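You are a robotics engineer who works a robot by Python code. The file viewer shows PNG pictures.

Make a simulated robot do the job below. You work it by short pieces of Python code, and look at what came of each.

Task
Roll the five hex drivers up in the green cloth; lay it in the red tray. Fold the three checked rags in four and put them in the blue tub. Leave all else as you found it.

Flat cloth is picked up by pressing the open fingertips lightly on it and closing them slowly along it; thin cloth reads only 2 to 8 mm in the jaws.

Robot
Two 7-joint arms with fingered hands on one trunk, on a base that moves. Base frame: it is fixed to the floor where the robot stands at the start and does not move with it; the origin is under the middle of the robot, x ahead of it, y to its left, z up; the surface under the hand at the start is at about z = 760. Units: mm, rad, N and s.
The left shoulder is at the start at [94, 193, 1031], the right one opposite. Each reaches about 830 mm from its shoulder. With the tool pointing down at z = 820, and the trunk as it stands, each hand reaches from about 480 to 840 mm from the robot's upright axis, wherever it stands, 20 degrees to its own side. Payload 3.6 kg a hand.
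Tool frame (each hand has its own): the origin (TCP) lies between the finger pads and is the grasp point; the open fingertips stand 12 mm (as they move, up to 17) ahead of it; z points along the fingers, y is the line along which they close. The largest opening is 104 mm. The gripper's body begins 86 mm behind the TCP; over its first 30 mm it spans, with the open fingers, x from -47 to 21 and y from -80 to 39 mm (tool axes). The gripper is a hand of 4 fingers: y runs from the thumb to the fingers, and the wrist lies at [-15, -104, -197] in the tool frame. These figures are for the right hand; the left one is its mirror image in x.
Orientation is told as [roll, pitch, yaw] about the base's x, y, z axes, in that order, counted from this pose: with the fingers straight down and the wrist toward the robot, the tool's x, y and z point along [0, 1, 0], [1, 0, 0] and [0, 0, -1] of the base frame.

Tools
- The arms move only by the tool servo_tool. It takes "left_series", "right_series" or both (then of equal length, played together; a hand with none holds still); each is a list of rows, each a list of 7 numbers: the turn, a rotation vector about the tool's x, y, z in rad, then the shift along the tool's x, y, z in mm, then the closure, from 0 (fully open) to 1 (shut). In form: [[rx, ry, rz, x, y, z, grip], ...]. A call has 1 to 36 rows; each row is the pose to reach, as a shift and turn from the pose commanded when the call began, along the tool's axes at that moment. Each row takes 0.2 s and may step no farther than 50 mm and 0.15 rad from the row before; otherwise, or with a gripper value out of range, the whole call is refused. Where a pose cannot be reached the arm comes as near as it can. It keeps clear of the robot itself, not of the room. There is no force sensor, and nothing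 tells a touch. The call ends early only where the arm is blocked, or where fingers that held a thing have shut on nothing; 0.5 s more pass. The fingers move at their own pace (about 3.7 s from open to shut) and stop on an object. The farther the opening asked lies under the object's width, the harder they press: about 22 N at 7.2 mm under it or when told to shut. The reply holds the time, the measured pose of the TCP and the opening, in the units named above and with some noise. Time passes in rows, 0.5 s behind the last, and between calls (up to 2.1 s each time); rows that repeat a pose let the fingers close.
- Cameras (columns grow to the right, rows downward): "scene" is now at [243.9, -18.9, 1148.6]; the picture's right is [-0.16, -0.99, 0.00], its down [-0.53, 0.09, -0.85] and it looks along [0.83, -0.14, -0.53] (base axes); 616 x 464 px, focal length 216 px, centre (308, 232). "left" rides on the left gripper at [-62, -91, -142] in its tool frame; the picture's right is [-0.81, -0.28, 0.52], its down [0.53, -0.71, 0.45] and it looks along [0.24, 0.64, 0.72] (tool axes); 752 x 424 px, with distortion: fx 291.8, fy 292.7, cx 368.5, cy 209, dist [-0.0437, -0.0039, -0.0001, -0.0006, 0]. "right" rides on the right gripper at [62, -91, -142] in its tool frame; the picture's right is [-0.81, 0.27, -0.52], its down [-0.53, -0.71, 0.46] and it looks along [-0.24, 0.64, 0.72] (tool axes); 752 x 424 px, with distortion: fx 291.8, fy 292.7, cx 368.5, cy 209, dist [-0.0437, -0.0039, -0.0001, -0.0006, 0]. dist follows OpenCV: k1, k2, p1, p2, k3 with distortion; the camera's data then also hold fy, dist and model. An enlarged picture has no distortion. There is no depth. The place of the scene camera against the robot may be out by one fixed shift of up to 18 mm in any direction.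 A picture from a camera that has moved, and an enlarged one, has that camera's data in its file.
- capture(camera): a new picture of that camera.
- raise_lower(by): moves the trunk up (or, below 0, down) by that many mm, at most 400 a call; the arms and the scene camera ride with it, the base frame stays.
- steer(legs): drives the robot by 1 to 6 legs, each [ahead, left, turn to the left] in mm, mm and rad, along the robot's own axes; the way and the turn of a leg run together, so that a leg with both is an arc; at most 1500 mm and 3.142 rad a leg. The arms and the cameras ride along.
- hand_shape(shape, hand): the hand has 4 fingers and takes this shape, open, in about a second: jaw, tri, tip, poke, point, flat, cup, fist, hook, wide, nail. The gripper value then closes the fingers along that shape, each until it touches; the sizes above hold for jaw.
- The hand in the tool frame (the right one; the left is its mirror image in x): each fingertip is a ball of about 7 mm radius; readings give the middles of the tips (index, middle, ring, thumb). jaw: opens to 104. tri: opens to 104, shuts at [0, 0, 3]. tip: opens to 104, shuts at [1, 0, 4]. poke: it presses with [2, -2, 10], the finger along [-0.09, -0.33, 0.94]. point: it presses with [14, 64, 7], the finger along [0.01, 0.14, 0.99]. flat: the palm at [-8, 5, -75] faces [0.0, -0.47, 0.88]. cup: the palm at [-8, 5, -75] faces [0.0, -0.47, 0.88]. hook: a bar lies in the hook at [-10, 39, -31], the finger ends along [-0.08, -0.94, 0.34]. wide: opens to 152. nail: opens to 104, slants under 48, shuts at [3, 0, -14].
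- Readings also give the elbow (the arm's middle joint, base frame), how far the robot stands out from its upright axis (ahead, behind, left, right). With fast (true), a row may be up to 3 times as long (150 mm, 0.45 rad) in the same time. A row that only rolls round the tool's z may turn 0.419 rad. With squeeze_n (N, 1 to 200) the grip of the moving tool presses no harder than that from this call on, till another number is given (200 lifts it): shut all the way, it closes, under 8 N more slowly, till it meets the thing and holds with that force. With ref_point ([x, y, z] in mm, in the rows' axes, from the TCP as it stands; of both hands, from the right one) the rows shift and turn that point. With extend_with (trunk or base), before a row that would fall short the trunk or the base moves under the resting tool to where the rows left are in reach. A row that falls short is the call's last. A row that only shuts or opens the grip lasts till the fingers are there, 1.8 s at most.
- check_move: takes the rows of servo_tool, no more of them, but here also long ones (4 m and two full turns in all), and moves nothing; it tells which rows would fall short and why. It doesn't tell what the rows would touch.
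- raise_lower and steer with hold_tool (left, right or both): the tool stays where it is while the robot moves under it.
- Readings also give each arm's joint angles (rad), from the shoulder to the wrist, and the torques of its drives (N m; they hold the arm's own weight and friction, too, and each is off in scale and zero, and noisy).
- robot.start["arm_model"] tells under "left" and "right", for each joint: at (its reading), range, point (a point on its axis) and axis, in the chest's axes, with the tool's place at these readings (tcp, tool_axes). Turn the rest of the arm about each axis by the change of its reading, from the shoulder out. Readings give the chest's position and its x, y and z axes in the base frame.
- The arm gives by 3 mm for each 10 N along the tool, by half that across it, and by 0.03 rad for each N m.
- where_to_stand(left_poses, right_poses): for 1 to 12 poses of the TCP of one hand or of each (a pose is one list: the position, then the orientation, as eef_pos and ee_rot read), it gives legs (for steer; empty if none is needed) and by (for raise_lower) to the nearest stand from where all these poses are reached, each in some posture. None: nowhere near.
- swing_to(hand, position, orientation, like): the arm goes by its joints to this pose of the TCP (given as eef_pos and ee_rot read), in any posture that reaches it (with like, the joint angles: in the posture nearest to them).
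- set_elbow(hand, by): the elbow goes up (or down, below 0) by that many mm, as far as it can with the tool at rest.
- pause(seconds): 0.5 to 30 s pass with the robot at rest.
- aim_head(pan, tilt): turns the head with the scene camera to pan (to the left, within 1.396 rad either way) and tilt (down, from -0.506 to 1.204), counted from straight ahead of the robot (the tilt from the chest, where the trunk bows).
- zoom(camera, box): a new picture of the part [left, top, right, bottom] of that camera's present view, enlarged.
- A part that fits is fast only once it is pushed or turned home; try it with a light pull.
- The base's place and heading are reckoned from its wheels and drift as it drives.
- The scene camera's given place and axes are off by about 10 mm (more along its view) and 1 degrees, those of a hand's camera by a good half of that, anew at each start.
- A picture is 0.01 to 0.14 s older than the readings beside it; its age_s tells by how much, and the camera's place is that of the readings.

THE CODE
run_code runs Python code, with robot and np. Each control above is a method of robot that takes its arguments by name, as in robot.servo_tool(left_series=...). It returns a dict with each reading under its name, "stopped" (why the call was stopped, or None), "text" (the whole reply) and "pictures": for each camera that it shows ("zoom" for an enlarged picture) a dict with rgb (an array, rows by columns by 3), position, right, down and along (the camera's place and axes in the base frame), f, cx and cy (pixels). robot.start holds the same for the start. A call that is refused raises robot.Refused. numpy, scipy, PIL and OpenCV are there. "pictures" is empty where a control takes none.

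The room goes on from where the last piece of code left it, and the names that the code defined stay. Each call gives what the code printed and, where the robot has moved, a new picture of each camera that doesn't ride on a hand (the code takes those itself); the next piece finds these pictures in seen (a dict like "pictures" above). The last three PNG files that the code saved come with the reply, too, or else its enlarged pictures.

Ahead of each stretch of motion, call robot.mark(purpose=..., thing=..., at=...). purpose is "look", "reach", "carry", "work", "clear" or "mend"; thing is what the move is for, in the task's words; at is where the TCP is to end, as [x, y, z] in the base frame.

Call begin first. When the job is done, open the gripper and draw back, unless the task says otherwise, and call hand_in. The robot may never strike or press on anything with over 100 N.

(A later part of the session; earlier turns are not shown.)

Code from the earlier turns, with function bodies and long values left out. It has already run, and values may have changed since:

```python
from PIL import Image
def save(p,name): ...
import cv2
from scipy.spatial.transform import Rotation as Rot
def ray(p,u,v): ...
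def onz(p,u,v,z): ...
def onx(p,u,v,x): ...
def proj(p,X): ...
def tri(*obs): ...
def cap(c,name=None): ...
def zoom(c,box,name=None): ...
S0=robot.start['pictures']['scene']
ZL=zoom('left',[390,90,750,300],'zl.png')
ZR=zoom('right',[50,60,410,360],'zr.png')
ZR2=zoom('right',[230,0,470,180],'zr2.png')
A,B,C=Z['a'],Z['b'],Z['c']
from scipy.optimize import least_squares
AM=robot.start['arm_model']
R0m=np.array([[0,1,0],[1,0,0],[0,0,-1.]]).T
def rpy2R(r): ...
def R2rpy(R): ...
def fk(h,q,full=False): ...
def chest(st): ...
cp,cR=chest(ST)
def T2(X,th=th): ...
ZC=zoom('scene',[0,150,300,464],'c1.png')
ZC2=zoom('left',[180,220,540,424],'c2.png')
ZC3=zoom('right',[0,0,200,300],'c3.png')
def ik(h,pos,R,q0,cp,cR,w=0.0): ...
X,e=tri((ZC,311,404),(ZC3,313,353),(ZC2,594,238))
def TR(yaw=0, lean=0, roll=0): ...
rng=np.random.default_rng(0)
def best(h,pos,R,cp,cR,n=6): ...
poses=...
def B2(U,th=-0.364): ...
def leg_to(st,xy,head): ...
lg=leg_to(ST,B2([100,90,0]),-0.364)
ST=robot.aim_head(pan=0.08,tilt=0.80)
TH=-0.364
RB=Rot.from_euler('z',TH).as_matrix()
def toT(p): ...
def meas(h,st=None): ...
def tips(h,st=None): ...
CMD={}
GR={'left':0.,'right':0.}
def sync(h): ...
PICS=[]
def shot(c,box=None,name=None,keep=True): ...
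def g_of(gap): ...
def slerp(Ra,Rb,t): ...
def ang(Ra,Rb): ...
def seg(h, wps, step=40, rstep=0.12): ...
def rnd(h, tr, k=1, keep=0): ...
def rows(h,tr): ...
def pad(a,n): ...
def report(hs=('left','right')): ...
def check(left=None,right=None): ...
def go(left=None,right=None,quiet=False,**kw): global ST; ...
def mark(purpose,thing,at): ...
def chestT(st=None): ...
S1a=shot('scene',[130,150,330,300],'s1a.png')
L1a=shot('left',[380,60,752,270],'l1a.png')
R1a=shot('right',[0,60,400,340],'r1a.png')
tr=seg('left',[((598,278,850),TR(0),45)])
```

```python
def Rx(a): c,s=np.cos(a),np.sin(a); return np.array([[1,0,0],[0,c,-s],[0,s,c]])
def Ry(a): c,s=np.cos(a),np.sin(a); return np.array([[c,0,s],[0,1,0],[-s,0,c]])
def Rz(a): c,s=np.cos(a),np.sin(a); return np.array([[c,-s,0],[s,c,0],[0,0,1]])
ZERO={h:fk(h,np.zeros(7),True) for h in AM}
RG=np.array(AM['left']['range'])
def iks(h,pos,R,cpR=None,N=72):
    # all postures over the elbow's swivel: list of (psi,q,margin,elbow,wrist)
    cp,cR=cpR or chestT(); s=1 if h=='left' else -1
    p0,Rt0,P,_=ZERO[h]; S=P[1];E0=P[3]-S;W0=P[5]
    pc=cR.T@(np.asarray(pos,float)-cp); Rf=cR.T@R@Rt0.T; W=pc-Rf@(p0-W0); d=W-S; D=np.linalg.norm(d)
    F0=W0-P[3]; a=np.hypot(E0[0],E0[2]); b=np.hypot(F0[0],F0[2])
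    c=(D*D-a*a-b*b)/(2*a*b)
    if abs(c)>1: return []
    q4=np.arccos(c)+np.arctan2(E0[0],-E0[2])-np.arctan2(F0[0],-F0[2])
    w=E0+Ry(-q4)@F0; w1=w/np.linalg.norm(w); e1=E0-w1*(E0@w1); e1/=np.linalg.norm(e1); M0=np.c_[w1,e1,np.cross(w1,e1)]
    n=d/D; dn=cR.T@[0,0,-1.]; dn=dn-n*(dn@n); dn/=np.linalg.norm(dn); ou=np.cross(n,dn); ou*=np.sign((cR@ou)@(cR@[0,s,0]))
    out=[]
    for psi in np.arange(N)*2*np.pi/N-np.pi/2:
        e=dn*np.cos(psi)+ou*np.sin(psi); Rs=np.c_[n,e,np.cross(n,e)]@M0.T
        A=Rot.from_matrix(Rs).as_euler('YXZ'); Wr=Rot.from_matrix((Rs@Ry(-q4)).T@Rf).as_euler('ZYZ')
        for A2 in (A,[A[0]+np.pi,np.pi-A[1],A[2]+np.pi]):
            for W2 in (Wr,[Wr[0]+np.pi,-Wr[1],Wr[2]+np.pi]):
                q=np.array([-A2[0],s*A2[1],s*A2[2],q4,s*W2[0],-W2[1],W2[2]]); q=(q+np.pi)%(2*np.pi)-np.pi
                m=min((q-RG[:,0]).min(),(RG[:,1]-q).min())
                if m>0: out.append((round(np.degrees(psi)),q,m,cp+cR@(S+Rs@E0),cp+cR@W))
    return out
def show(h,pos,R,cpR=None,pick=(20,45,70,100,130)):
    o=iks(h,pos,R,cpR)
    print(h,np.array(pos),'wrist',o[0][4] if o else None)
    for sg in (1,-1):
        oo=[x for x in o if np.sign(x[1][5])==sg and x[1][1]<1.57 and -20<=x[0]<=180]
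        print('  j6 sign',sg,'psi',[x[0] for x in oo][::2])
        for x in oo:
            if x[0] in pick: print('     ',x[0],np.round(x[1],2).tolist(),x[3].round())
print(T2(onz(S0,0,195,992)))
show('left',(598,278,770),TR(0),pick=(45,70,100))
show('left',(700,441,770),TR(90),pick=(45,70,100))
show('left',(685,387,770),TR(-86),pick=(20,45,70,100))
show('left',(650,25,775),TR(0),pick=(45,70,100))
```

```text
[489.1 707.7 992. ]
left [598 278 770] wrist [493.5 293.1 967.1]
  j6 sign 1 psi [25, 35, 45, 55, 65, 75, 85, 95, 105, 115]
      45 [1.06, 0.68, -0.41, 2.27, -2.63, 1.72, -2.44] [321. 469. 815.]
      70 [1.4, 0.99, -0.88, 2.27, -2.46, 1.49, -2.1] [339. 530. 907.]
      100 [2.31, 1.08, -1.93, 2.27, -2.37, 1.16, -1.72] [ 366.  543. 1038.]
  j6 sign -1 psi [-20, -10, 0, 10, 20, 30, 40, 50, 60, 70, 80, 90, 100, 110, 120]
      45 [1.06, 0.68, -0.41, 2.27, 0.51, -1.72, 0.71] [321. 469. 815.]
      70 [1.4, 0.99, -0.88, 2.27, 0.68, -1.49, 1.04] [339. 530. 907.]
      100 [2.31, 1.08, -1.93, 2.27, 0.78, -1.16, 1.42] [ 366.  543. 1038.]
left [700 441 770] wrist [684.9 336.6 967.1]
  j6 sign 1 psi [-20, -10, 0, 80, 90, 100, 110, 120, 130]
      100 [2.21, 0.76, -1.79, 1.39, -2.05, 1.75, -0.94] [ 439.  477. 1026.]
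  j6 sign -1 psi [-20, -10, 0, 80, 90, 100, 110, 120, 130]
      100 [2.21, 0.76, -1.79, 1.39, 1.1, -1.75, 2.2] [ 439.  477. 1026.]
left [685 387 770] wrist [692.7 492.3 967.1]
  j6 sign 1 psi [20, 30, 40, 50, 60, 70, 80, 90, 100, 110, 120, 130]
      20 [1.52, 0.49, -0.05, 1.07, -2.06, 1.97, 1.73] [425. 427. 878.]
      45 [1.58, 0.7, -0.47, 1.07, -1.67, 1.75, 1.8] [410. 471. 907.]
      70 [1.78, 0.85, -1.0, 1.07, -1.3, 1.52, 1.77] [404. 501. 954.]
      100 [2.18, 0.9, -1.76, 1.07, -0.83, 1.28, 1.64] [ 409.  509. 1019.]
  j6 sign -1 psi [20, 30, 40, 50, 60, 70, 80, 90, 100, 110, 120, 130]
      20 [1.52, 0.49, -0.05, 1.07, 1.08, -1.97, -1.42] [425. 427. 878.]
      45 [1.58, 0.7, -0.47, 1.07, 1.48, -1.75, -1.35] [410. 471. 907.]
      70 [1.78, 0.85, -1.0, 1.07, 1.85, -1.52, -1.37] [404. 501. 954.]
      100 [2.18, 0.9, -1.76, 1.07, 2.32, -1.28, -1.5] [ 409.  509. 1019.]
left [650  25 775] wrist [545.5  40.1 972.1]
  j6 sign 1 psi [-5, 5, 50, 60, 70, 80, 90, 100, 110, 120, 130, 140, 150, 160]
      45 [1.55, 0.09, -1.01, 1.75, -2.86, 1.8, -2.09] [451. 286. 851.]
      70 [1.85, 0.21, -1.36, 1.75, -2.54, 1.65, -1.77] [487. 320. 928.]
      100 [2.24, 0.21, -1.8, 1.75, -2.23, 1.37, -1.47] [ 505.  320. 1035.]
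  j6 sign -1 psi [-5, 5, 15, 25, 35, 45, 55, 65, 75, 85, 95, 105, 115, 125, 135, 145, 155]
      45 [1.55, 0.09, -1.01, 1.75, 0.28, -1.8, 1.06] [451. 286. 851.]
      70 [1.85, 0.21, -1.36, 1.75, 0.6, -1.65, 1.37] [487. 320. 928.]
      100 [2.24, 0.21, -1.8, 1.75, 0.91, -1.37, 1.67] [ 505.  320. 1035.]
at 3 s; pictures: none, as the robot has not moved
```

```python
mark('reach','hex drivers',(568,240,1360))
ST=robot.raise_lower(by=120); sync('left');sync('right'); report()
print(ST['stopped'],chestT(),ST['trunk travel left (down, up)'],ST['head pan, tilt'],ST['stands out'])
cpR=chestT(); print('shoulder',cpR[0]+cpR[1]@[20,192.6,0])
def show(h,pos,R,cpR=None,pick=(20,45,70,100,130)):
    o=iks(h,pos,R,cpR)
    oo=[x for x in o if x[1][5]<0 and x[1][1]<1.57 and -20<=x[0]<=180]
    print(h,np.array(pos),'wrist',o[0][4].round() if o else None,'psi',[x[0] for x in oo][::2])
    for x in oo:
        if x[0] in pick: print('     ',x[0],np.round(x[1],2).tolist(),x[3].round())
show('left',(598,278,770),TR(0),pick=(45,70))
show('left',(700,441,770),TR(88),pick=(20,45,70,100))
show('left',(650,25,775),TR(0),pick=(45,70))
show('left',(822,320,790),TR(0),pick=(45,70))
show('right',(620,25,790),TR(0,50),pick=(45,70,100))
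show('right',(620,25,780),TR(0,-35),pick=(45,70,100))
show('right',(545,-60,765),TR(25),pick=(45,70,100))
```

```text
left [ 568.8  239.9 1360.3] err [0. 0. 0.] rot 0.0 gap 103.6 q [2.82, 0.55, -1.18, 1.34, -1.6, 2.01, -2.34] elb [ 375.3  422.3 1339. ]
right [ 545.5 -139.2 1402.6] err [0. 0. 0.] rot 0.0 gap 103.6 q [0.31, 2.56, 0.96, 1.19, -0.98, 1.64, -2.7] elb [ 248.5 -256.3 1408. ]
None (array([ 157.3,   88.4, 1154.4]), array([[ 0.9, -0. ,  0.5],
       [ 0. ,  1. ,  0. ],
       [-0.5,  0. ,  0.9]])) [-378.0, 158.0] [0.08, 0.799] [540.0, 260.0, 410.0, 420.0]
shoulder [ 174.4  281.  1144.4]
left [598 278 770] wrist [494. 293. 967.] psi [-20, -10, 0, 10, 20, 30, 40, 50, 60, 70, 80, 90, 100, 110, 120, 130]
      45 [0.77, 0.63, -0.48, 2.04, 0.31, -1.37, 0.65] [263. 454. 898.]
      70 [1.09, 0.9, -0.96, 2.04, 0.43, -1.23, 1.02] [303. 511. 975.]
left [700 441 770] wrist [681. 337. 967.] psi [-20, -10, 0, 10, 20, 30, 40, 50, 60, 70, 80, 90, 100, 110, 120, 130, 140]
      20 [1.23, 0.25, -0.22, 1.12, -0.32, -1.77, 1.48] [394. 351. 933.]
      45 [1.33, 0.45, -0.63, 1.12, 0.1, -1.8, 1.72] [399. 401. 962.]
      70 [1.52, 0.59, -1.1, 1.12, 0.51, -1.73, 1.95] [ 412.  434. 1008.]
      100 [1.84, 0.63, -1.74, 1.12, 0.96, -1.54, 2.17] [ 433.  442. 1073.]
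left [650  25 775] wrist [546.  40. 972.] psi [-10, 0, 10, 20, 30, 40, 50, 60, 70, 80, 90, 100, 110, 120, 130, 140]
      45 [1.3, 0.11, -1.1, 1.52, 0.17, -1.49, 1.08] [403. 289. 931.]
      70 [1.58, 0.19, -1.47, 1.52, 0.44, -1.39, 1.38] [447. 312. 994.]
left [822 320 790] wrist [718. 335. 987.] psi [-20, -10, 0, 10, 20, 30, 40, 50, 60, 70, 80, 90, 100, 110, 120, 130, 140]
      45 [1.49, 0.37, -0.68, 0.88, 0.59, -0.99, 0.26] [431. 378. 994.]
      70 [1.64, 0.48, -1.15, 0.88, 0.88, -0.86, 0.44] [ 439.  403. 1029.]
right [620  25 790] wrist [704.  10. 997.] psi [-20, 10, 20, 30, 40, 50, 60, 70, 80, 90, 100, 110, 120, 130, 140]
      45 [1.52, 0.14, -0.85, 0.95, 0.88, -1.85, -0.58] [ 448. -125.  992.]
      70 [1.69, 0.23, -1.28, 0.95, 1.28, -1.67, -0.68] [ 464. -148. 1031.]
      100 [1.92, 0.24, -1.8, 0.95, 1.75, -1.43, -0.69] [ 479. -150. 1086.]
right [620  25 780] wrist [421.  10. 882.] psi [-20, -10, 0, 10, 20, 30, 40, 50, 60, 70, 80, 90, 100, 110, 120, 130]
      45 [0.83, 0.53, -1.04, 1.98, -0.65, -1.15, -1.32] [ 276. -240.  881.]
      70 [1.24, 0.63, -1.53, 1.98, -0.53, -1.36, -1.65] [ 352. -265.  942.]
      100 [1.73, 0.53, -2.11, 1.98, -0.31, -1.55, -2.06] [ 433. -239. 1029.]
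right [545 -60 765] wrist [ 457. -118.  962.] psi [-20, -10, 0, 10, 20, 30, 40, 50, 60, 70, 80, 90, 100, 110, 120]
      45 [0.63, 0.65, -0.42, 2.16, 0.51, -1.26, -0.26] [ 230. -284.  893.]
      70 [0.96, 0.95, -0.89, 2.16, 0.55, -1.06, -0.63] [ 276. -344.  970.]
      100 [1.77, 1.04, -1.86, 2.16, 0.46, -0.82, -1.14] [ 345. -359. 1078.]
at 5 s; pictures: scene
```

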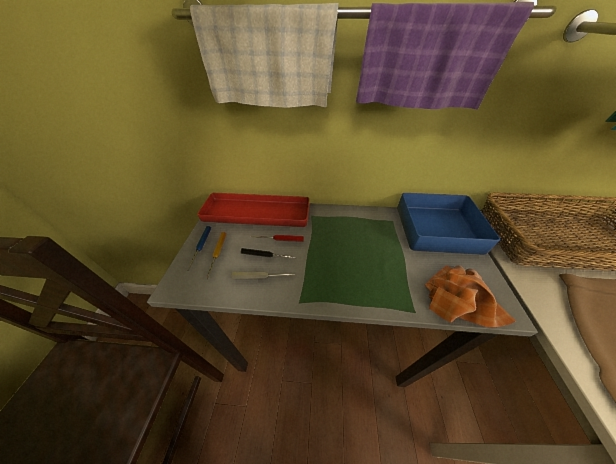

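```python
def posture(h,pos,R,psi,sg=-1):
    o=[x for x in iks(h,pos,R) if np.sign(x[1][5])==sg and x[1][1]<1.57]
    return min(o,key=lambda x:abs(x[0]-psi))[1]
def simswing(h,q1,q0=None,n=8):
    q0=np.array(ST[h+'_joint angles']) if q0 is None else q0; cp,cR=chestT()
    for t in np.linspace(0,1,n+1):
        p,R,P,_=fk(h,q0+(q1-q0)*t,True); print(round(t,2),'tcp',(cp+cR@p).round(),'wrist',(cp+cR@P[5]).round(),'elb',(cp+cR@P[3]).round())
for z in (880,):
    q1=posture('left',(590,278,z),TR(0),35); print(q1); simswing('left',q1)
    q1=posture('left',(590,278,z),TR(0),60,1); print(q1); simswing('left',q1)
S2=shot('scene');L2=shot('left');R2=shot('right')
```

```text
[ 0.9  0.5 -0.3  2.2  0.4 -1.8  0.5]
0.0 tcp [ 568.  240. 1361.] wrist [ 465.  255. 1558.] elb [ 375.  422. 1339.]
0.12 tcp [ 582.  102. 1335.] wrist [ 512.  244. 1494.] elb [ 414.  423. 1288.]
0.25 tcp [ 554.   21. 1373.] wrist [ 544.  238. 1426.] elb [ 440.  423. 1230.]
0.38 tcp [ 560.   29. 1439.] wrist [ 563.  238. 1359.] elb [ 452.  424. 1167.]
0.5 tcp [ 631.  103. 1456.] wrist [ 568.  243. 1293.] elb [ 449.  426. 1102.]
0.62 tcp [ 723.  190. 1373.] wrist [ 562.  252. 1230.] elb [ 431.  427. 1041.]
0.75 tcp [ 766.  250. 1206.] wrist [ 546.  264. 1173.] elb [400. 429. 985.]
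0.88 tcp [ 719.  273. 1019.] wrist [ 520.  278. 1121.] elb [356. 431. 937.]
1.0 tcp [590. 278. 880.] wrist [ 486.  293. 1077.] elb [302. 432. 902.]
[ 1.1  0.9 -0.7  2.2 -2.5  1.6 -2.2]
0.0 tcp [ 568.  240. 1361.] wrist [ 465.  255. 1558.] elb [ 375.  422. 1339.]
0.12 tcp [ 612.  244. 1294.] wrist [ 513.  258. 1494.] elb [ 406.  434. 1291.]
0.25 tcp [ 642.  247. 1225.] wrist [ 546.  262. 1427.] elb [ 424.  445. 1239.]
0.38 tcp [ 660.  252. 1156.] wrist [ 565.  266. 1358.] elb [ 431.  456. 1185.]
0.5 tcp [ 666.  256. 1089.] wrist [ 571.  272. 1290.] elb [ 426.  467. 1133.]
0.62 tcp [ 660.  262. 1026.] wrist [ 564.  278. 1227.] elb [ 411.  478. 1085.]
0.75 tcp [645. 267. 969.] wrist [ 546.  283. 1169.] elb [ 386.  488. 1042.]
0.88 tcp [621. 273. 920.] wrist [ 520.  289. 1119.] elb [ 354.  498. 1007.]
1.0 tcp [590. 278. 880.] wrist [ 486.  293. 1077.] elb [317. 508. 981.]
at 5 s; pictures: none, as the robot has not moved
```

```python
HB=np.array([[x,y,z] for x in(-47,47) for y in(-68,74) for z in(-129,11)])
def swinginfo(h,q1,q0=None,n=24):
    q0=np.array(ST[h+'_joint angles']) if q0 is None else q0; cp,cR=chestT(); U=[];T=[];E=[]
    for t in np.linspace(0,1,n+1):
        p,R,P,_=fk(h,q0+(q1-q0)*t,True); B=(cp+(p+HB@R.T)@cR.T); T.append(cp+cR@p); E.append(cp+cR@P[3])
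        U.append(B[:,0].max() if (B[:,2].min()<1270 and B[:,2].max()>1070) else 0)
    T=np.array(T); d=T[-1]-T[0]; s=np.clip((T-T[0])@d/(d@d),0,1); dev=np.linalg.norm(T-T[0]-np.outer(s,d),axis=1).max()
    return round(max(U)),round(dev),round(T[:,2].min()),np.array(E).max(0).round()
for pos in [(540,278,860),(480,278,860),(440,278,860),(480,278,950),(480,200,860),(480,350,860)]:
    for yaw,lean in [(0,0),(0,20),(-30,0),(30,0)]:
        for psi in (20,50):
            try:
                q1=posture('left',pos,TR(yaw,lean),psi); print(pos,yaw,lean,psi,swinginfo('left',q1)[:3],end=' | ')
            except ValueError: pass
        print()
```

```text
(540, 278, 860) 0 0 20 (784, 253, 860) | (540, 278, 860) 0 0 50 (772, 210, 860) | 
(540, 278, 860) 0 20 20 (832, 227, 860) | (540, 278, 860) 0 20 50 (830, 226, 860) | 
(540, 278, 860) -30 0 20 (804, 242, 860) | (540, 278, 860) -30 0 50 (781, 194, 860) | 
(540, 278, 860) 30 0 20 (782, 289, 860) | (540, 278, 860) 30 0 50 (784, 228, 860) | 

(480, 278, 860) 0 20 20 (791, 222, 860) | (480, 278, 860) 0 20 50 (789, 215, 860) | 
(480, 278, 860) -30 0 20 (767, 248, 860) | (480, 278, 860) -30 0 50 (740, 198, 860) | 


(440, 278, 860) 0 20 20 (762, 216, 860) | (440, 278, 860) 0 20 50 (762, 216, 860) | 



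(480, 278, 950) 0 20 20 (764, 224, 950) | (480, 278, 950) 0 20 50 (764, 224, 950) | 



(480, 200, 860) 0 20 20 (776, 242, 860) | (480, 200, 860) 0 20 50 (776, 242, 860) | 

(480, 200, 860) 30 0 20 (722, 337, 860) | (480, 200, 860) 30 0 50 (721, 282, 860) | 

(480, 350, 860) 0 20 20 (807, 223, 860) | (480, 350, 860) 0 20 50 (799, 221, 860) | 
(480, 350, 860) -30 0 20 (790, 234, 860) | (480, 350, 860) -30 0 50 (768, 203, 860) |
at 5 s; pictures: none, as the robot has not moved
```

```python
res=[]
for u in (500,560):
  for v in (200,280,360):
    for z in (1000,1100,1200,1300):
      for yaw,lean in [(0,0),(0,-25),(0,-50),(-30,0),(-30,-25),(-60,0)]:
        o=[x for x in iks('left',(u,v,z),TR(yaw,lean),N=18) if x[1][5]<0 and x[1][1]<1.57 and 0<=x[0]<=110]
        for x in o:
            a=swinginfo('left',x[1],n=12); res.append((a[0],a[1],(u,v,z),yaw,lean,x[0]))
ok=[r for r in res if r[0]<715 and r[1]<200]; ok.sort(key=lambda r:(r[2][2],r[0])); print(len(res),len(ok)); 
for r in ok[:25]: print(r)
ZC4=shot('scene',[0,200,180,335],'c4.png',keep=False)
```

```text
253 13
(665, 185, (500, 360, 1000), -30, -25, 70)
(680, 134, (560, 280, 1000), -30, -25, 90)
(691, 183, (500, 360, 1000), -30, -25, 50)
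(692, 186, (500, 280, 1000), -30, 0, 90)
(696, 145, (560, 280, 1000), -30, -25, 70)
(708, 178, (560, 360, 1000), -30, -25, 70)
(710, 187, (500, 280, 1000), -30, 0, 70)
(710, 180, (560, 280, 1000), -30, -25, 50)
(713, 184, (500, 280, 1000), -60, 0, 90)
(713, 157, (500, 360, 1000), 0, 0, 70)
(679, 157, (560, 360, 1100), 0, -25, 70)
(685, 166, (560, 280, 1100), -30, -25, 70)
(707, 199, (560, 360, 1100), -30, -25, 50)
at 5 s; pictures: c4.png
```

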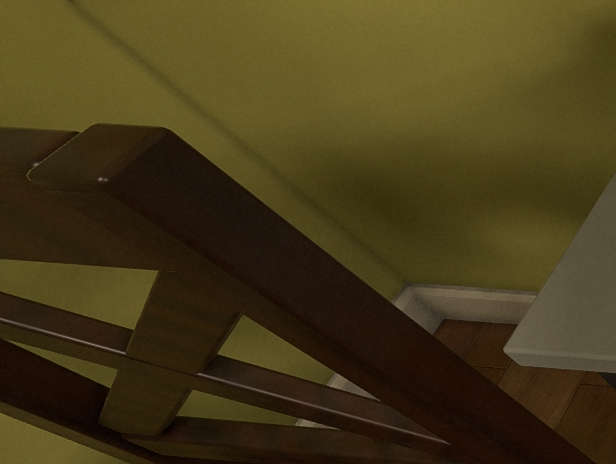

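```python
print(onz(ZC4,103,181,992),onz(ZC4,165,128,992))
def swing(h,pos,R,q):
    global ST
    ST=robot.swing_to(hand=h,position=[float(x) for x in RB@np.array(pos,float)],orientation=[float(x) for x in R2rpy(RB@R)],like=[float(x) for x in q])
    print(ST['stopped']); CMD[h]=(np.array(pos,float),R); report([h])
pos=(560,280,980);R=TR(-28,-22); q1=posture('left',pos,R,70); print(q1,swinginfo('left',q1)); simswing('left',q1)
mark('reach','white hex driver',pos)
swing('left',pos,R,q1)
L3=shot('left',name='l3.png'); S3=shot('scene')
```

```text
[469.3 518.6 992. ] [500.2 520.6 992. ]
[ 0.7  1.2 -0.1  2.4  1.  -0.9  0.5] (707, 150, 980, array([ 416.,  572., 1339.]))
0.0 tcp [ 568.  240. 1361.] wrist [ 465.  255. 1558.] elb [ 375.  422. 1339.]
0.12 tcp [ 568.  145. 1319.] wrist [ 512.  280. 1489.] elb [ 406.  446. 1277.]
0.25 tcp [ 537.   96. 1339.] wrist [ 540.  306. 1416.] elb [ 416.  469. 1212.]
0.38 tcp [ 533.  112. 1386.] wrist [ 549.  331. 1346.] elb [ 407.  491. 1150.]
0.5 tcp [ 574.  170. 1406.] wrist [ 541.  353. 1281.] elb [ 382.  511. 1098.]
0.62 tcp [ 637.  234. 1361.] wrist [ 520.  369. 1226.] elb [ 345.  530. 1060.]
0.75 tcp [ 675.  275. 1251.] wrist [ 490.  378. 1181.] elb [ 303.  546. 1038.]
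0.88 tcp [ 653.  285. 1110.] wrist [ 454.  379. 1147.] elb [ 260.  560. 1031.]
1.0 tcp [560. 280. 980.] wrist [ 416.  373. 1124.] elb [ 223.  572. 1040.]
None
left [559.6 280.1 979.8] err [-0.4  0.1 -0.2] rot 0.005 gap 103.6 q [0.71, 1.22, -0.13, 2.45, 0.96, -0.94, 0.49] elb [ 222.9  571.8 1041. ]
at 9 s; pictures: scene, l3.png
```

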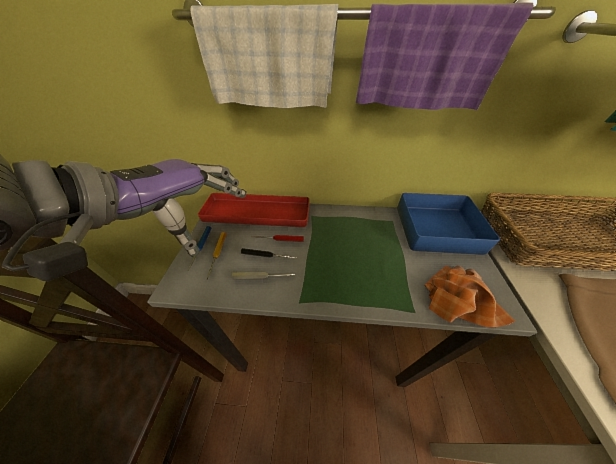

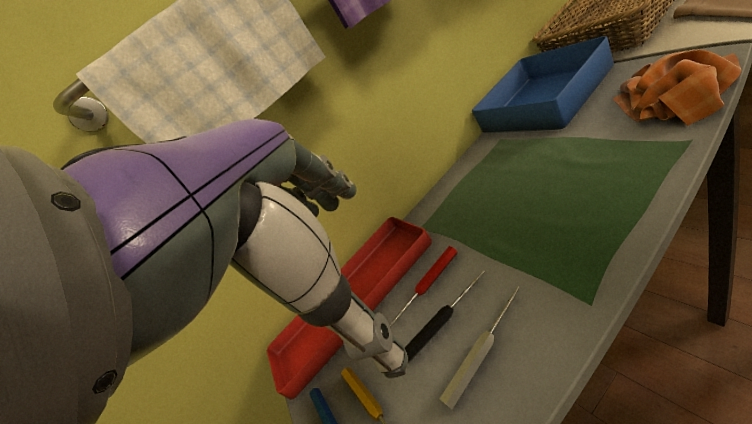

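```python
from PIL import ImageDraw
def draw(p,pts,name,r=3,ball=None,col=(0,255,255)):
    im=Image.fromarray(p['rgb']).copy(); d=ImageDraw.Draw(im)
    for X in pts:
        u,v=proj(p,X); rr=r if ball is None else ball*p['f']/((np.array(X)-p['position'])@p['along'])
        d.ellipse([u-rr,v-rr,u+rr,v+rr],outline=col)
    im.save(name)
S3a=shot('scene',[140,150,280,270]); draw(S3a,tips('left'),'s3a.png',ball=7)
L3a=shot('left',[300,120,740,424]); draw(L3a,tips('left'),'l3a.png',ball=7)
S3b=shot('scene',[180,180,430,340],'s3b.png')
```

```text
at 9 s; pictures: s3a.png, l3a.png, s3b.png
```

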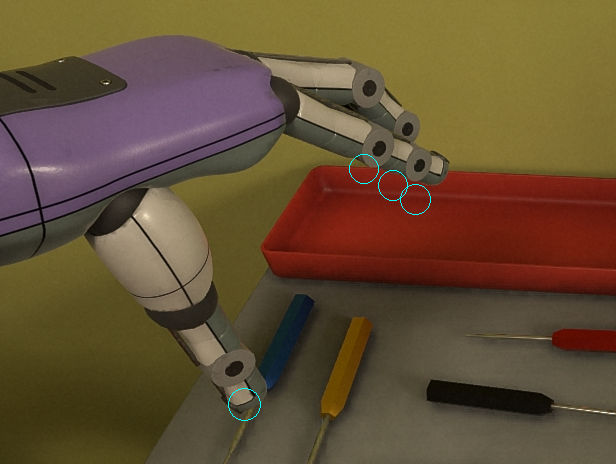

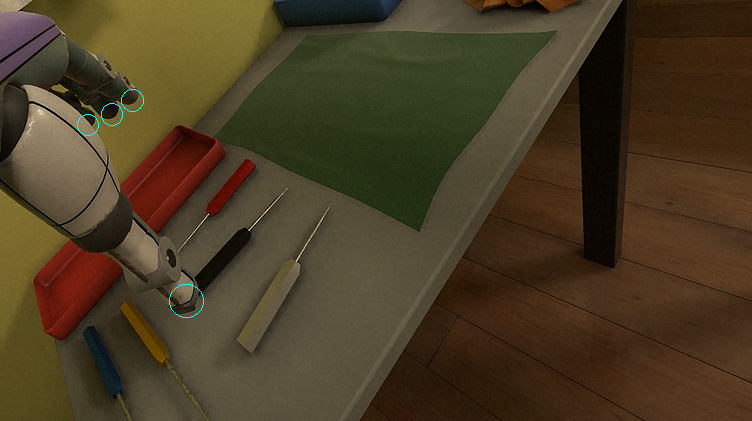

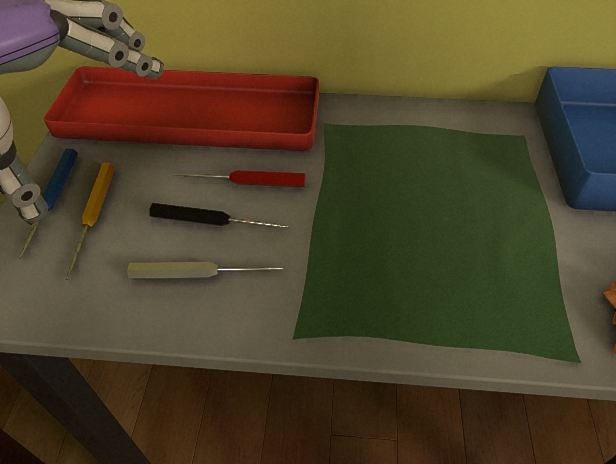

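```python
def tag(p,c): q=toT(p); q['cam']=c; q['old']=True; return q
a0,b0,c0,zl0,zr0,zr20=tag(A,'scene'),tag(B,'scene'),tag(C,'scene'),tag(ZL,'left'),tag(ZR,'right'),tag(ZR2,'right')
OBS=dict(
cFL=[(zl0,334,315),(zr0,323,271),(a0,419,390),(S1a,507,423),(R1a,219,322),(S3b,293,339),(L3a,421,232)],
cBL=[(zl0,266,111),(zr0,466,192),(a0,486,162),(S1a,560,124),(L1a,162,308),(R1a,388,176),(S3b,324,124),(L3a,214,139)],
cBR=[(zl0,520,32),(zr0,542,282),(b0,236,140),(L1a,347,204),(R1a,512,253),(S3b,525,136),(L3a,304,36)],
cFR=[(zl0,695,264),(zr0,430,394),(b0,288,308),(L1a,595,408),(R1a,413,408),(S3b,580,362),(L3a,557,30)],
wtip=[(zl0,296,259),(zr0,357,238),(a0,417,306),(S1a,494,319),(R1a,252,269),(S3b,283,268),(L3a,329,206)],
ktip=[(zl0,282,221),(a0,429,262),(S1a,503,260),(R1a,285,239),(S3b,289,227),(L3a,288,188)],
wneck=[(zl0,235,277),(a0,332,299),(S1a,391,319),(R1a,197,249),(S3b,218,269),(L3a,296,262)],
kneck=[(zl0,222,232),(a0,356,247),(S1a,413,249),(R1a,241,212),(S3b,229,219),(L3a,249,230),(S3a,552,404)],
rneck=[(zl0,202,194),(a0,362,204),(S1a,415,191),(R1a,269,180),(S3b,229,177),(L3a,209,214),(S3a,552,338)],
yneck=[(zl0,107,271),(a0,180,240),(S1a,193,261),(R1a,97,161),(S3b,88,226),(L3a,165,363),(S3a,327,416)],
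ytip=[(zl0,116,315),(a0,145,293),(S1a,155,335),(R1a,44,195),(S3b,66,280)],
btip=[(zl0,73,308),(a0,95,266),(S1a,84,304),(R1a,2,159),(S3b,20,257)],
wragBR=[(zr20,351,309),(c0,229,218),(L1a,118,151),(R1a,410,52)],
wragTR=[(zr20,473,179),(c0,251,69)],
pragBL=[(zr20,409,357),(c0,278,211),(R1a,464,76),(L1a,175,95)],
pragBR=[(c0,492,221),(R1a,622,194)],
)
FIX=[(S3a,432,168,tips('left')[0],5),(S3a,249,399,tips('left')[3],5),(L3a,128,94,tips('left')[0],3),(L3a,184,297,tips('left')[3],3)]
CAL={c:np.zeros(6) for c in ('scene','left','right')}; CAL['shift']=np.zeros(3); CAL['odo']=np.zeros(3)
def cor(p,cal=None):
    cal=cal or CAL; x=cal[p['cam']]; q=dict(p); M=np.c_[p['right'],p['down'],p['along']]
    pos=p['position']+M@x[:3]; M=M@Rot.from_rotvec(x[3:]).as_matrix()
    if p['cam']=='scene': pos=pos+cal['shift']
    if p.get('old'): o=cal['odo']; pos=Rz(o[2])@pos+[o[0],o[1],0]; M=Rz(o[2])@M
    q['position']=pos; q['right'],q['down'],q['along']=M.T; return q
def BA(verbose=True):
    names=list(OBS); X0=np.array([tri(*[(cor(p),u,v) for p,u,v in OBS[n]])[0] for n in names])
    def unpack(x): return dict(scene=x[0:6],left=x[6:12],right=x[12:18],shift=x[18:21],odo=x[21:24]),x[24:].reshape(-1,3)
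    sig=np.r_[6,6,10,.012,.012,.012, 4,4,5,.008,.008,.008, 4,4,5,.008,.008,.008, 8,8,8, 3,3,.004]
    def f(x,det=False):
        cal,X=unpack(x); r=[]; cache={}
        def C_(p):
            if id(p) not in cache: cache[id(p)]=cor(p,cal)
            return cache[id(p)]
        for n,Xi in zip(names,X):
            e=[(proj(C_(p),Xi)-[u,v])/1.2 for p,u,v in OBS[n]]; r+=e
            if det: print(n,Xi,np.round(np.linalg.norm(e,axis=1)*1.2,1))
        for p,u,v,Xi,s in FIX:
            r.append((proj(C_(p),Xi)-[u,v])/s)
            if det: print('fix',r[-1]*s)
        return np.r_[np.concatenate(r),x[:24]/sig]
    x0=np.r_[CAL['scene'],CAL['left'],CAL['right'],CAL['shift'],CAL['odo'],X0.ravel()]
    s=least_squares(f,x0,loss='soft_l1',f_scale=2,x_scale=np.r_[sig,np.ones(X0.size)*3]); cal,X=unpack(s.x); CAL.update(cal)
    if verbose: f(s.x,True)
    for k,v in cal.items(): print(k,np.round(v,4).tolist())
    return dict(zip(names,X))
PT=BA()
```

```text
cFL [534.7 151.6 764.6] [0.4 0.2 0.1 0.6 0.5 0.4 0.7]
cBL [827.9 145.6 760.9] [1.2 0.2 1.6 1.  1.7 0.4 0.8 2. ]
cBR [ 823.5 -102.9  764.5] [0.8 1.3 0.8 0.8 1.6 0.7 3.3]
cFR [535.7 -99.3 765.3] [1.1 0.7 0.6 0.4 1.3 0.4 0.8]
wtip [601.7 168.7 772.8] [0.1 0.3 0.7 0.7 0.8 0.4 1.2]
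ktip [652.9 170.  771.7] [0.2 0.4 0.  1.5 0.5 0.4]
wneck [595.6 232.2 772.1] [1.2 0.4 0.9 1.8 0.2 0. ]
kneck [657.9 233.5 771.6] [1.3 0.4 0.4 1.2 0.5 0.8 0.6]
rneck [716.4 245.6 772.7] [0.5 0.6 0.4 0.9 0.5 0.5 0.5]
yneck [635.1 380.6 771.3] [1.  0.3 1.8 1.3 1.7 0.9 0.6]
ytip [576.1 378.6 765.3] [1.3 1.3 0.8 1.6 1.7]
btip [591.7 431.6 771. ] [0.8 0.6 0.8 0.9 0.7]
wragBR [ 794.7  118.1 1080.4] [0.5 0.6 0.1 0.2]
wragTR [ 816.   108.2 1220.3] [0.4 0.7]
pragBL [ 803.1   59.6 1087.9] [1.7 0.6 1.4 0.1]
pragBR [ 796.9 -166.6 1083. ] [0.6 0.7]
fix [-1.2  8.3]
fix [-3.  -2.9]
fix [1.5 2.8]
fix [-1.9 -1.6]
scene [-5.5305, -1.4851, 18.9542, -0.0064, -0.0071, -0.0052]
left [0.7105, 1.5738, 0.2331, -0.0046, 0.0067, -0.0013]
right [1.4319, -2.9846, -1.9802, -0.0013, 0.0044, -0.0017]
shift [2.9659, 7.5208, -10.2101]
odo [0.4401, 0.0463, 0.0036]
at 9 s; pictures: none, as the robot has not moved
```

```python
mark('reach','white hex driver',(592,272,778))
tr=rnd('left',seg('left',[((592,272,825),TR(5.5),40,9)]))
go(left=tr); print(ST['left_fingertips'])
L4a=shot('left',[250,100,640,420]); draw(cor(L4a),tips('left'),'l4a.png',ball=7)
S4a=shot('scene',[170,180,330,300]); draw(cor(S4a),tips('left'),'s4a.png',ball=7)
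```

```text
left [591.7 271.9 824.7] err [-0.3 -0.1 -0.3] rot 0.003 gap 42.2 q [0.93, 0.71, -0.58, 2.16, 0.37, -1.56, 0.86] elb [294.4 471.7 928. ]
[[-5.9, 27.9, 3.9], [10.4, 28.2, 4.5], [27.1, 27.8, -0.4], [-0.2, -26.5, 3.0]]
at 11 s; pictures: scene, l4a.png, s4a.png
```

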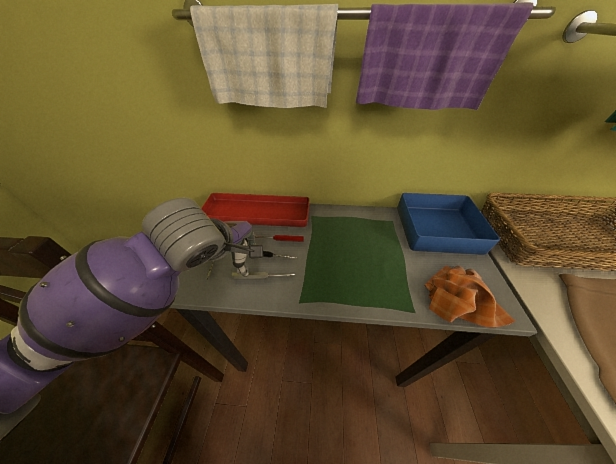

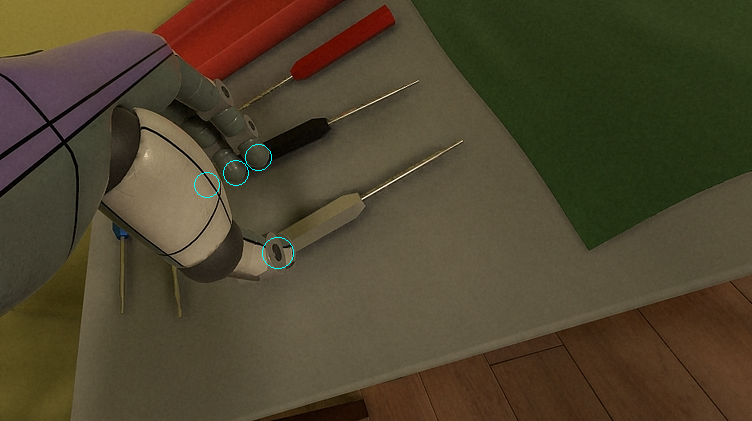

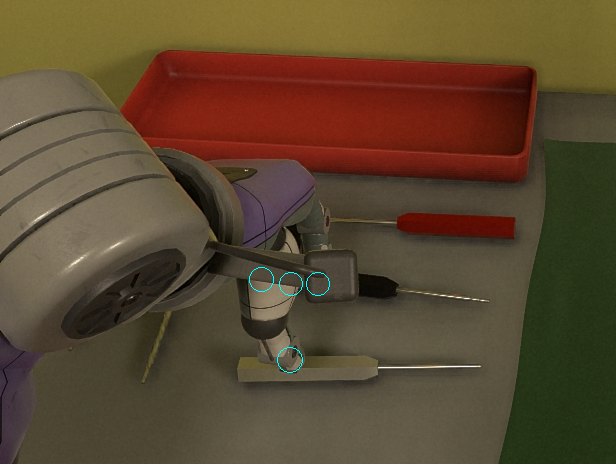

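```python
OBS['cFL'].append((L4a,590,250)); OBS['wtip']+=[(L4a,463,141),(S4a,481,366)]; OBS['ktip']+=[(L4a,419,81),(S4a,490,301)]
OBS['wneck']+=[(L4a,362,197),(S4a,378,367)]; OBS['kneck']+=[(L4a,328,122),(S4a,397,290)]; OBS['rneck']+=[(L4a,292,75),(S4a,397,222)]
OBS['ytip']+=[(L4a,180,318),(S4a,143,382)]; OBS['btip']+=[(L4a,122,314)]
OBS['wend']=[(S4a,238,369),(S1a,250,321),(L3a,244,345),(S3b,127,271),(R1a,107,217)]
OBS['kend']=[(S1a,291,236),(S3b,150,210),(S3a,427,390),(R1a,172,177),(zl0,150,243)]
OBS['rend']=[(S1a,529,196),(S3b,305,180),(S4a,515,227),(L4a,390,14),(L3a,250,162),(R1a,332,211)]
OBS['yend']=[(S1a,233,177),(S3b,108,166),(S3a,361,321),(L3a,126,306),(R1a,167,120)]
OBS['bend']=[(S1a,180,158),(S3b,70,152),(S3a,303,298),(L3a,90,329),(R1a,138,90)]
OBS['bneck']=[(S1a,130,235),(L3a,120,394),(R1a,63,124),(zl0,68,267)]
OBS['trFR']=[(S4a,531,157),(S1a,541,131),(S3b,314,125),(L3a,223,152)]
FIX+=[(L4a,257,156,tips('left')[0],2),(L4a,235,171,tips('left')[1],2)]
PT=BA()
```

```text
cFL [534.  152.  762.9] [0.5 0.4 0.2 0.7 0.3 0.3 1.4 0.4]
cBL [827.8 145.8 759.4] [1.3 0.3 1.7 1.4 1.2 0.3 0.6 1.5]
cBR [ 822.8 -103.1  762.9] [0.6 1.1 0.8 0.5 1.5 1.1 3.7]
cFR [534.3 -99.3 763.9] [1.2 1.2 0.7 0.9 1.1 0.4 0.9]
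wtip [601.4 169.3 770.9] [0.4 0.3 0.7 0.7 1.1 0.3 1.2 0.9 0.3]
ktip [652.5 170.3 770.1] [0.1 0.3 0.2 1.7 0.5 0.4 0.7 0.6]
wneck [595.3 232.8 770.6] [1.5 0.5 0.8 1.6 0.2 0.3 1.7 0.9]
kneck [657.3 233.9 770.3] [1.3 0.4 0.4 1.4 0.4 0.4 0.8 0.5 1.5]
rneck [716.4 245.9 771.4] [0.4 0.9 0.5 1.1 0.6 0.2 0.4 0.4 0.4]
yneck [635.4 382.  769.4] [0.8 0.4 1.6 1.8 2.  1.4 0.4]
ytip [573.9 377.9 766.7] [0.4 0.8 0.2 3.3 1.3 2.3 0.4]
btip [591.4 432.6 769.7] [0.8 0.5 0.7 0.7 0.9 0.8]
wragBR [ 794.4  117.5 1079.8] [0.3 0.6 0.3 0.4]
wragTR [ 815.8  107.5 1219.7] [0.5 0.8]
pragBL [ 802.7   58.9 1087.3] [1.6 0.8 1.6 0.4]
pragBR [ 796.4 -167.4 1081.8] [0.7 0.9]
wend [582.5 317.  776.7] [0.5 0.4 1.3 1.1 0.9]
kend [658.7 319.5 774.9] [0.3 0.3 0.5 1.6 1.5]
rend [722.3 160.1 768. ] [0.1 0.5 0.2 0.3 1.4 0.3]
yend [723.1 390.6 769.1] [0.5 0.4 0.6 0.5 1.2]
bend [738.8 440.1 772.8] [0.5 1.5 1.3 1.2 0.8]
bneck [652.3 435.1 772.1] [1.1 1.5 2.7 1.1]
trFR [788.  155.8 778.3] [ 2.5  2.7  8.7 10.7]
fix [-0.6  5.9]
fix [-1.7 -5.5]
fix [1.  2.8]
fix [-3.6 -5.3]
fix [0.8 1.1]
fix [0.2 1. ]
scene [-5.8436, -1.2749, 17.9776, -0.0059, -0.0064, -0.0032]
left [1.8411, 1.662, -2.3085, -0.005, 0.0036, 0.0017]
right [1.6607, -2.0116, -2.124, -0.0019, 0.0037, -0.0003]
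shift [2.3175, 7.6007, -11.4101]
odo [0.6261, -0.2642, 0.0043]
at 11 s; pictures: none, as the robot has not moved
```

```python
del OBS['trFR']
mark('reach','white hex driver',(591.5,272.6,775.5))
go(left=seg('left',[((591.5,272.6,790),TR(5.5),32,2),((591.5,272.6,775.5),None,28,2)]))
go(left=seg('left',[(None,None,0,1)]),squeeze_n=10); print(ST['left_fingertips'])
L5=shot('left',[300,130,600,360],'l5.png',keep=False)
```

```text
left [592.  272.5 775.5] err [ 0.5 -0.1  0. ] rot 0.004 gap 27.4 q [0.84, 0.7, -0.62, 2.07, 0.28, -1.42, 0.87] elb [275.5 467.7 915. ]
left [592.  272.4 776.5] err [ 0.5 -0.2  1. ] rot 0.004 gap 8.1 q [0.84, 0.7, -0.62, 2.07, 0.28, -1.42, 0.87] elb [276.5 468.1 915. ]
[[-6.2, 11.9, 3.8], [11.0, 11.7, 3.6], [27.3, 7.4, -0.4], [0.3, -12.3, 3.2]]
at 14 s; pictures: scene, l5.png
```

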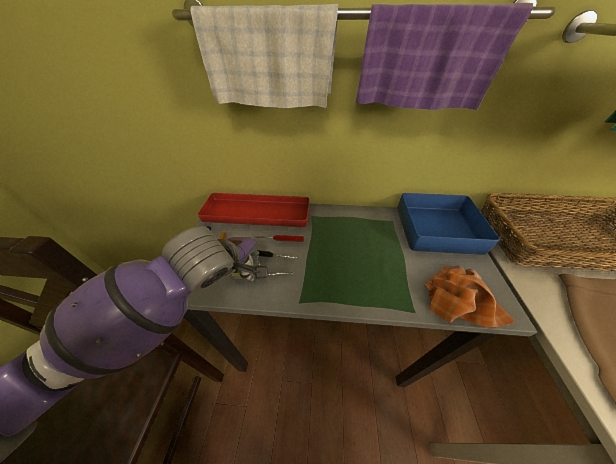

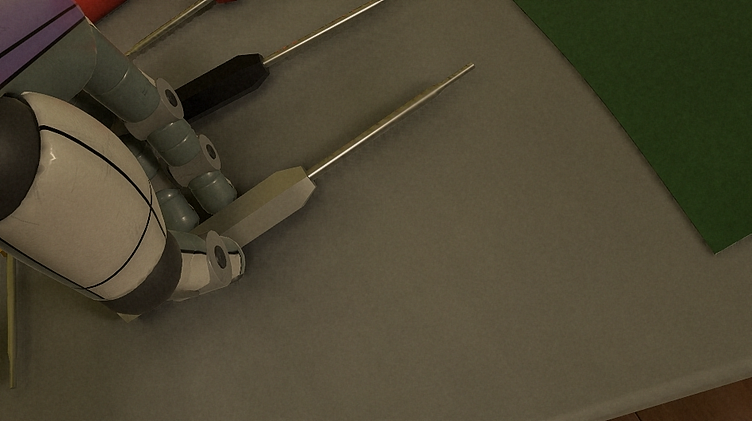

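```python
L5b=shot('left',[350,175,450,260],keep=False); draw(cor(L5b),tips('left'),'l5b.png',ball=7)
S5=shot('scene',[225,245,305,305],keep=False); draw(cor(S5),tips('left'),'s5.png',ball=7)
R5=shot('right',name='r5.png',keep=False)
print(tips('left'))
print(tri((cor(L5),474,65),*[(cor(p),u,v) for p,u,v in OBS['wtip']]), onz(cor(L5),474,65,770.9),onz(cor(L5),310,177,770.6))
```

```text
[[604.4 267.3 772.7]
 [602.7 284.4 772.9]
 [596.9 300.3 776.9]
 [579.7 271.6 773.3]]
(array([601.5, 169.4, 771.6]), [3.9, 0.7, 0.9, 0.9, 0.9, 0.8, 0.2, 0.6, 0.6, 0.7]) [606.1 170.8 770.9] [596.6 232.7 770.6]
at 14 s; pictures: l5b.png, s5.png, r5.png
```

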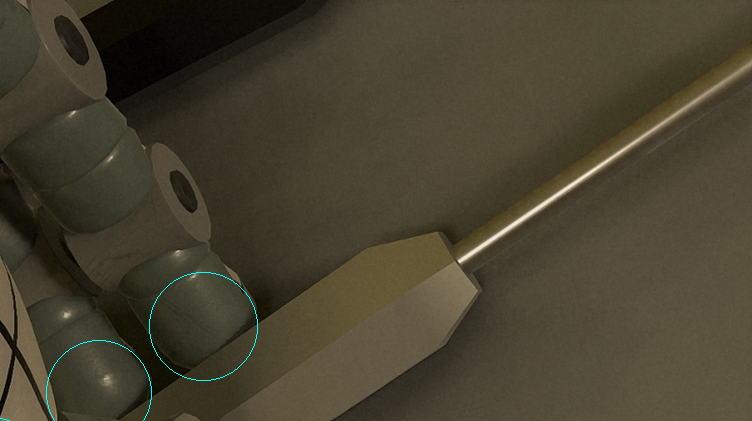

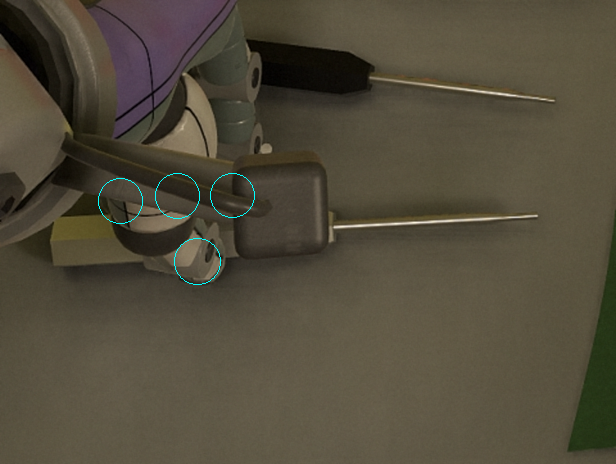

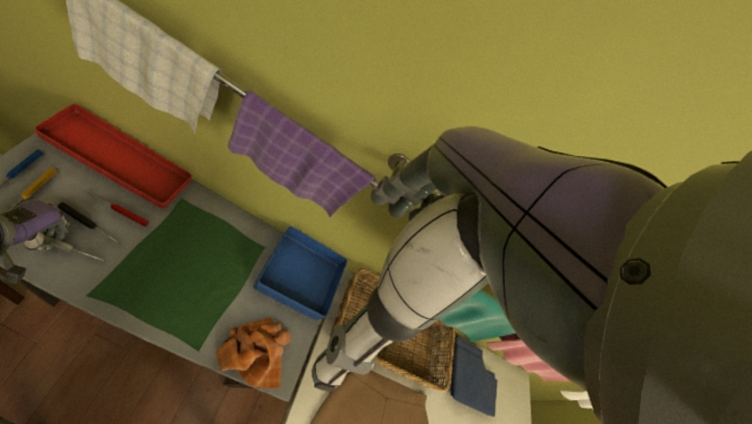

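```python
mark('mend','white hex driver',(592,272.6,771))
go(left=seg('left',[(None,None,21,1),((592,272.6,771),TR(6.5),21,2)])); print(ST['left_fingertips'], ST['left_joint torques'])
```

```text
left [592.6 272.3 772.2] err [ 0.6 -0.3  1.2] rot 0.003 gap 19.2 q [0.84, 0.68, -0.62, 2.06, 0.27, -1.43, 0.88] elb [275.3 465.5 913. ]
[[-5.6, 17.4, 3.5], [10.7, 18.1, 4.0], [27.6, 18.0, -0.2], [-0.2, -19.1, 3.3]] [7.52, 3.89, 4.19, 2.83, -0.19, 0.3, -0.15]
at 16 s; pictures: scene
```

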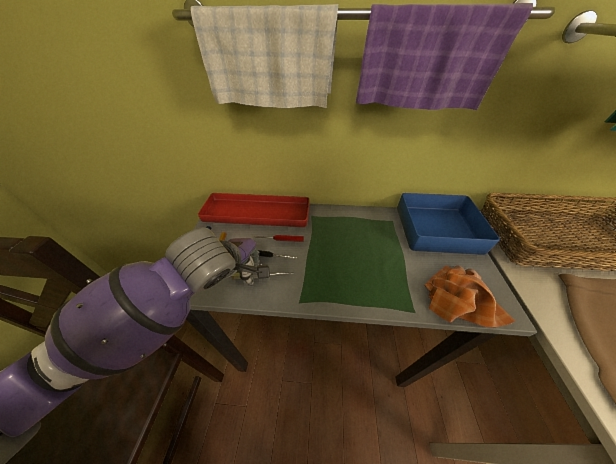

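```python
ZT=761.3
mark('reach','white hex driver',(592,272.6,772.6))
go(left=seg('left',[((592,272.6,772.6),None,0,1)]),squeeze_n=8); print(ST['left_fingertips'])
# outline of the green cloth from the scene picture
def outline(p,mask,z,step=12):
    cs,_=cv2.findContours(mask.astype(np.uint8),cv2.RETR_EXTERNAL,cv2.CHAIN_APPROX_NONE); c=max(cs,key=cv2.contourArea)[:,0]
    q=cor(p); return np.array([onz(q,u,v,z)[:2] for u,v in c[::step]])
def green(p):
    r,g,b=[p['rgb'][...,i].astype(float) for i in range(3)]; return cv2.morphologyEx(((g>r*1.2)&(g>b*1.3)).astype(np.uint8),cv2.MORPH_OPEN,np.ones((3,3)))
print(outline(S3b,green(S3b),763,25).round().astype(int).tolist())
```

```text
left [592.4 272.6 773.2] err [ 0.4 -0.   0.6] rot 0.002 gap 8.5 q [0.84, 0.69, -0.62, 2.06, 0.27, -1.43, 0.88] elb [275.3 465.5 913. ]
[[-5.6, 12.8, 5.1], [10.0, 12.7, 5.3], [27.7, 9.9, 0.9], [0.0, -16.1, 3.9]]
[[820, 119], [797, 107], [791, 120], [782, 141], [779, 137], [755, 137], [715, 141], [679, 144], [646, 145], [615, 145], [586, 146], [560, 148], [536, 150], [540, 128], [543, 105], [543, 83], [542, 61], [541, 38], [540, 16], [541, -6], [541, -28], [540, -49], [538, -70], [536, -91], [552, -98], [576, -97], [602, -97], [630, -100], [661, -105], [694, -105], [729, -104], [757, -96], [785, -95], [817, -98], [810, -86], [814, -68], [817, -40], [823, -22], [823, 1], [821, 26], [824, 53], [823, 80], [820, 95]]
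at 17 s; pictures: scene
```

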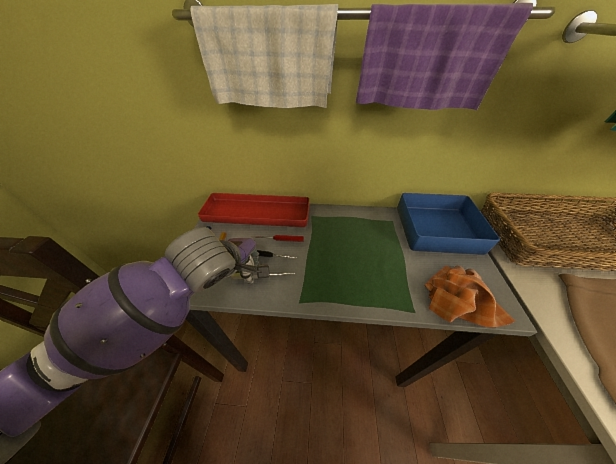

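```python
mark('carry','white hex driver',(625,31,775.5))
tr=rnd('left',seg('left',[((592,270,795),None,None,1),((598,235,812),TR(4),None,1),((622,60,812),TR(0),None,5),((625,31,795),None,None,1),((625,31,782),None,None,1),((625,31,775.5),None,None,1)]),keep=1)
go(left=tr); print(ST['left_fingertips'])
L6=shot('left',[280,100,620,340],'l6.png',keep=False)
S6=shot('scene',[280,200,440,320],'s6.png',keep=False)
```

```text
STOPPED stopped in row 5 (left hand): the held thing left the tool; the commanded pose is now the measured one t: 18.2
left_eef_pos: [626.2, -65.1, 812.2]
left_ee_rot: [0.003, -0.002, -0.323]
left_finger_gap: 0.0
left_shape: jaw
left_fingertips: [[-5.8, 5.7, 4.3], [11.2, 3.6, 3.2], [27.9, 4.4, -0.5], [-0.3, -4.2, 2.8]]
left_joint angles: [1.052, 0.407, -0.78, 2.007, 0.183, -1.651, 0.883]
left_joint torques: [10.08, 0.34, 4.86, 4.05, -0.49, 0.5, -0.13]
left_elbow: [456.0, 239.0, 901.0]
right_eef_pos: [460.2, -322.9, 1403.5]
right_ee_rot: [-0.003, -0.004, -0.358]
right_finger_gap: 103.6
right_shape: jaw
right_fingertips: [[6.3, 58.7, 3.6], [-11.5, 59.2, 3.5], [-27.3, 58.2, 0.1], [0.1, -59.1, 1.6]]
right_
left [608.3 162.1 812.2] err [-16.7 131.1  36.7] rot 0.041 gap 0.0 q [1.05, 0.41, -0.78, 2.01, 0.18, -1.65, 0.88] elb [341.  385.7 901. ]
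[[-5.8, 5.7, 4.3], [11.2, 3.6, 3.2], [27.9, 4.4, -0.5], [-0.3, -4.2, 2.8]]
at 18 s; pictures: scene, l6.png, s6.png
```

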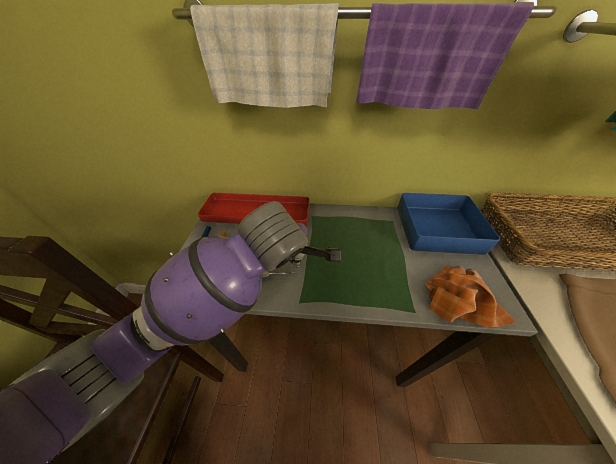

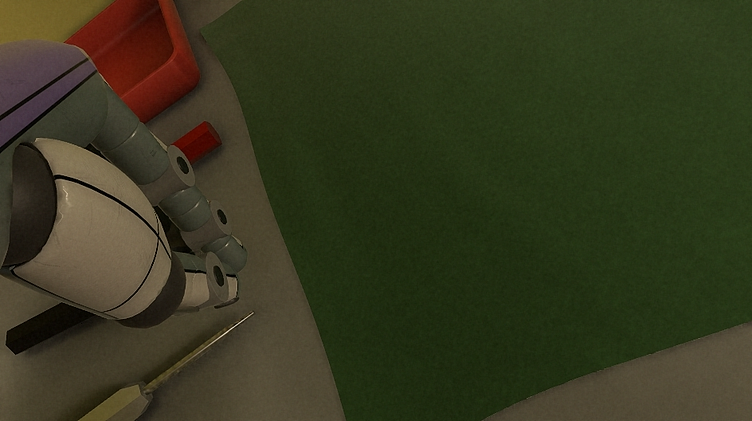

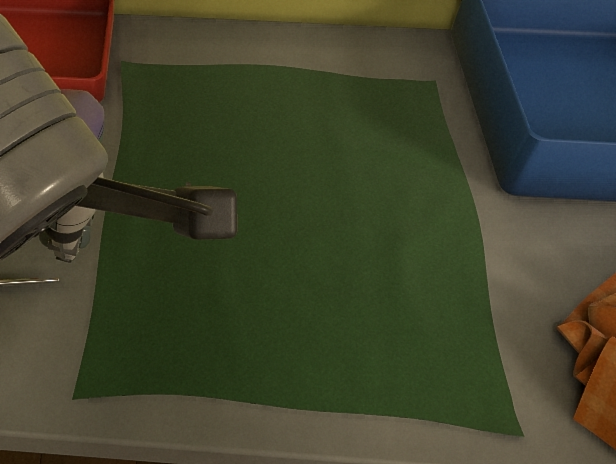

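```python
def shape(h,s):
    global ST
    ST=robot.hand_shape(shape=s,hand=h); GR[h]=0.; print(s,ST[h+'_finger_gap'],ST[h+'_fingertips'])
print(onz(cor(L6),254,312,768.3),onz(cor(L6),146,389,768.3),onz(cor(S6),60,281,768.3))
mark('mend','white hex driver',(595,272,800))
shape('left','tri')
go(left=rnd('left',seg('left',[((598,262,812),TR(7),50,5),((596,272,800),TR(8),32,3)])));print(ST['left_fingertips'])
L7=shot('left',[280,100,620,340],keep=False); draw(cor(L7),tips('left'),'l7.png',ball=7)
S7=shot('scene',[200,220,320,310],keep=False); draw(cor(S7),tips('left'),'s7.png',ball=7)
```

```text
[609.4 169.2 768.3] [600.3 231.9 768.3] [608.5 168.9 768.3]
tri 97.3 [[-9.3, 51.9, 4.8], [8.8, 56.4, 5.6], [23.9, -8.0, -53.7], [-0.1, -54.8, 3.7]]
left [596.2 271.8 800.2] err [ 0.2 -0.2  0.2] rot 0.002 gap 40.7 q [0.89, 0.67, -0.6, 2.1, 0.3, -1.53, 0.89] elb [289.  463.2 916. ]
[[-8.9, 34.8, 3.8], [9.0, 22.4, 3.4], [25.0, -6.5, -55.1], [0.0, -24.9, 3.0]]
at 21 s; pictures: scene, l7.png, s7.png
```

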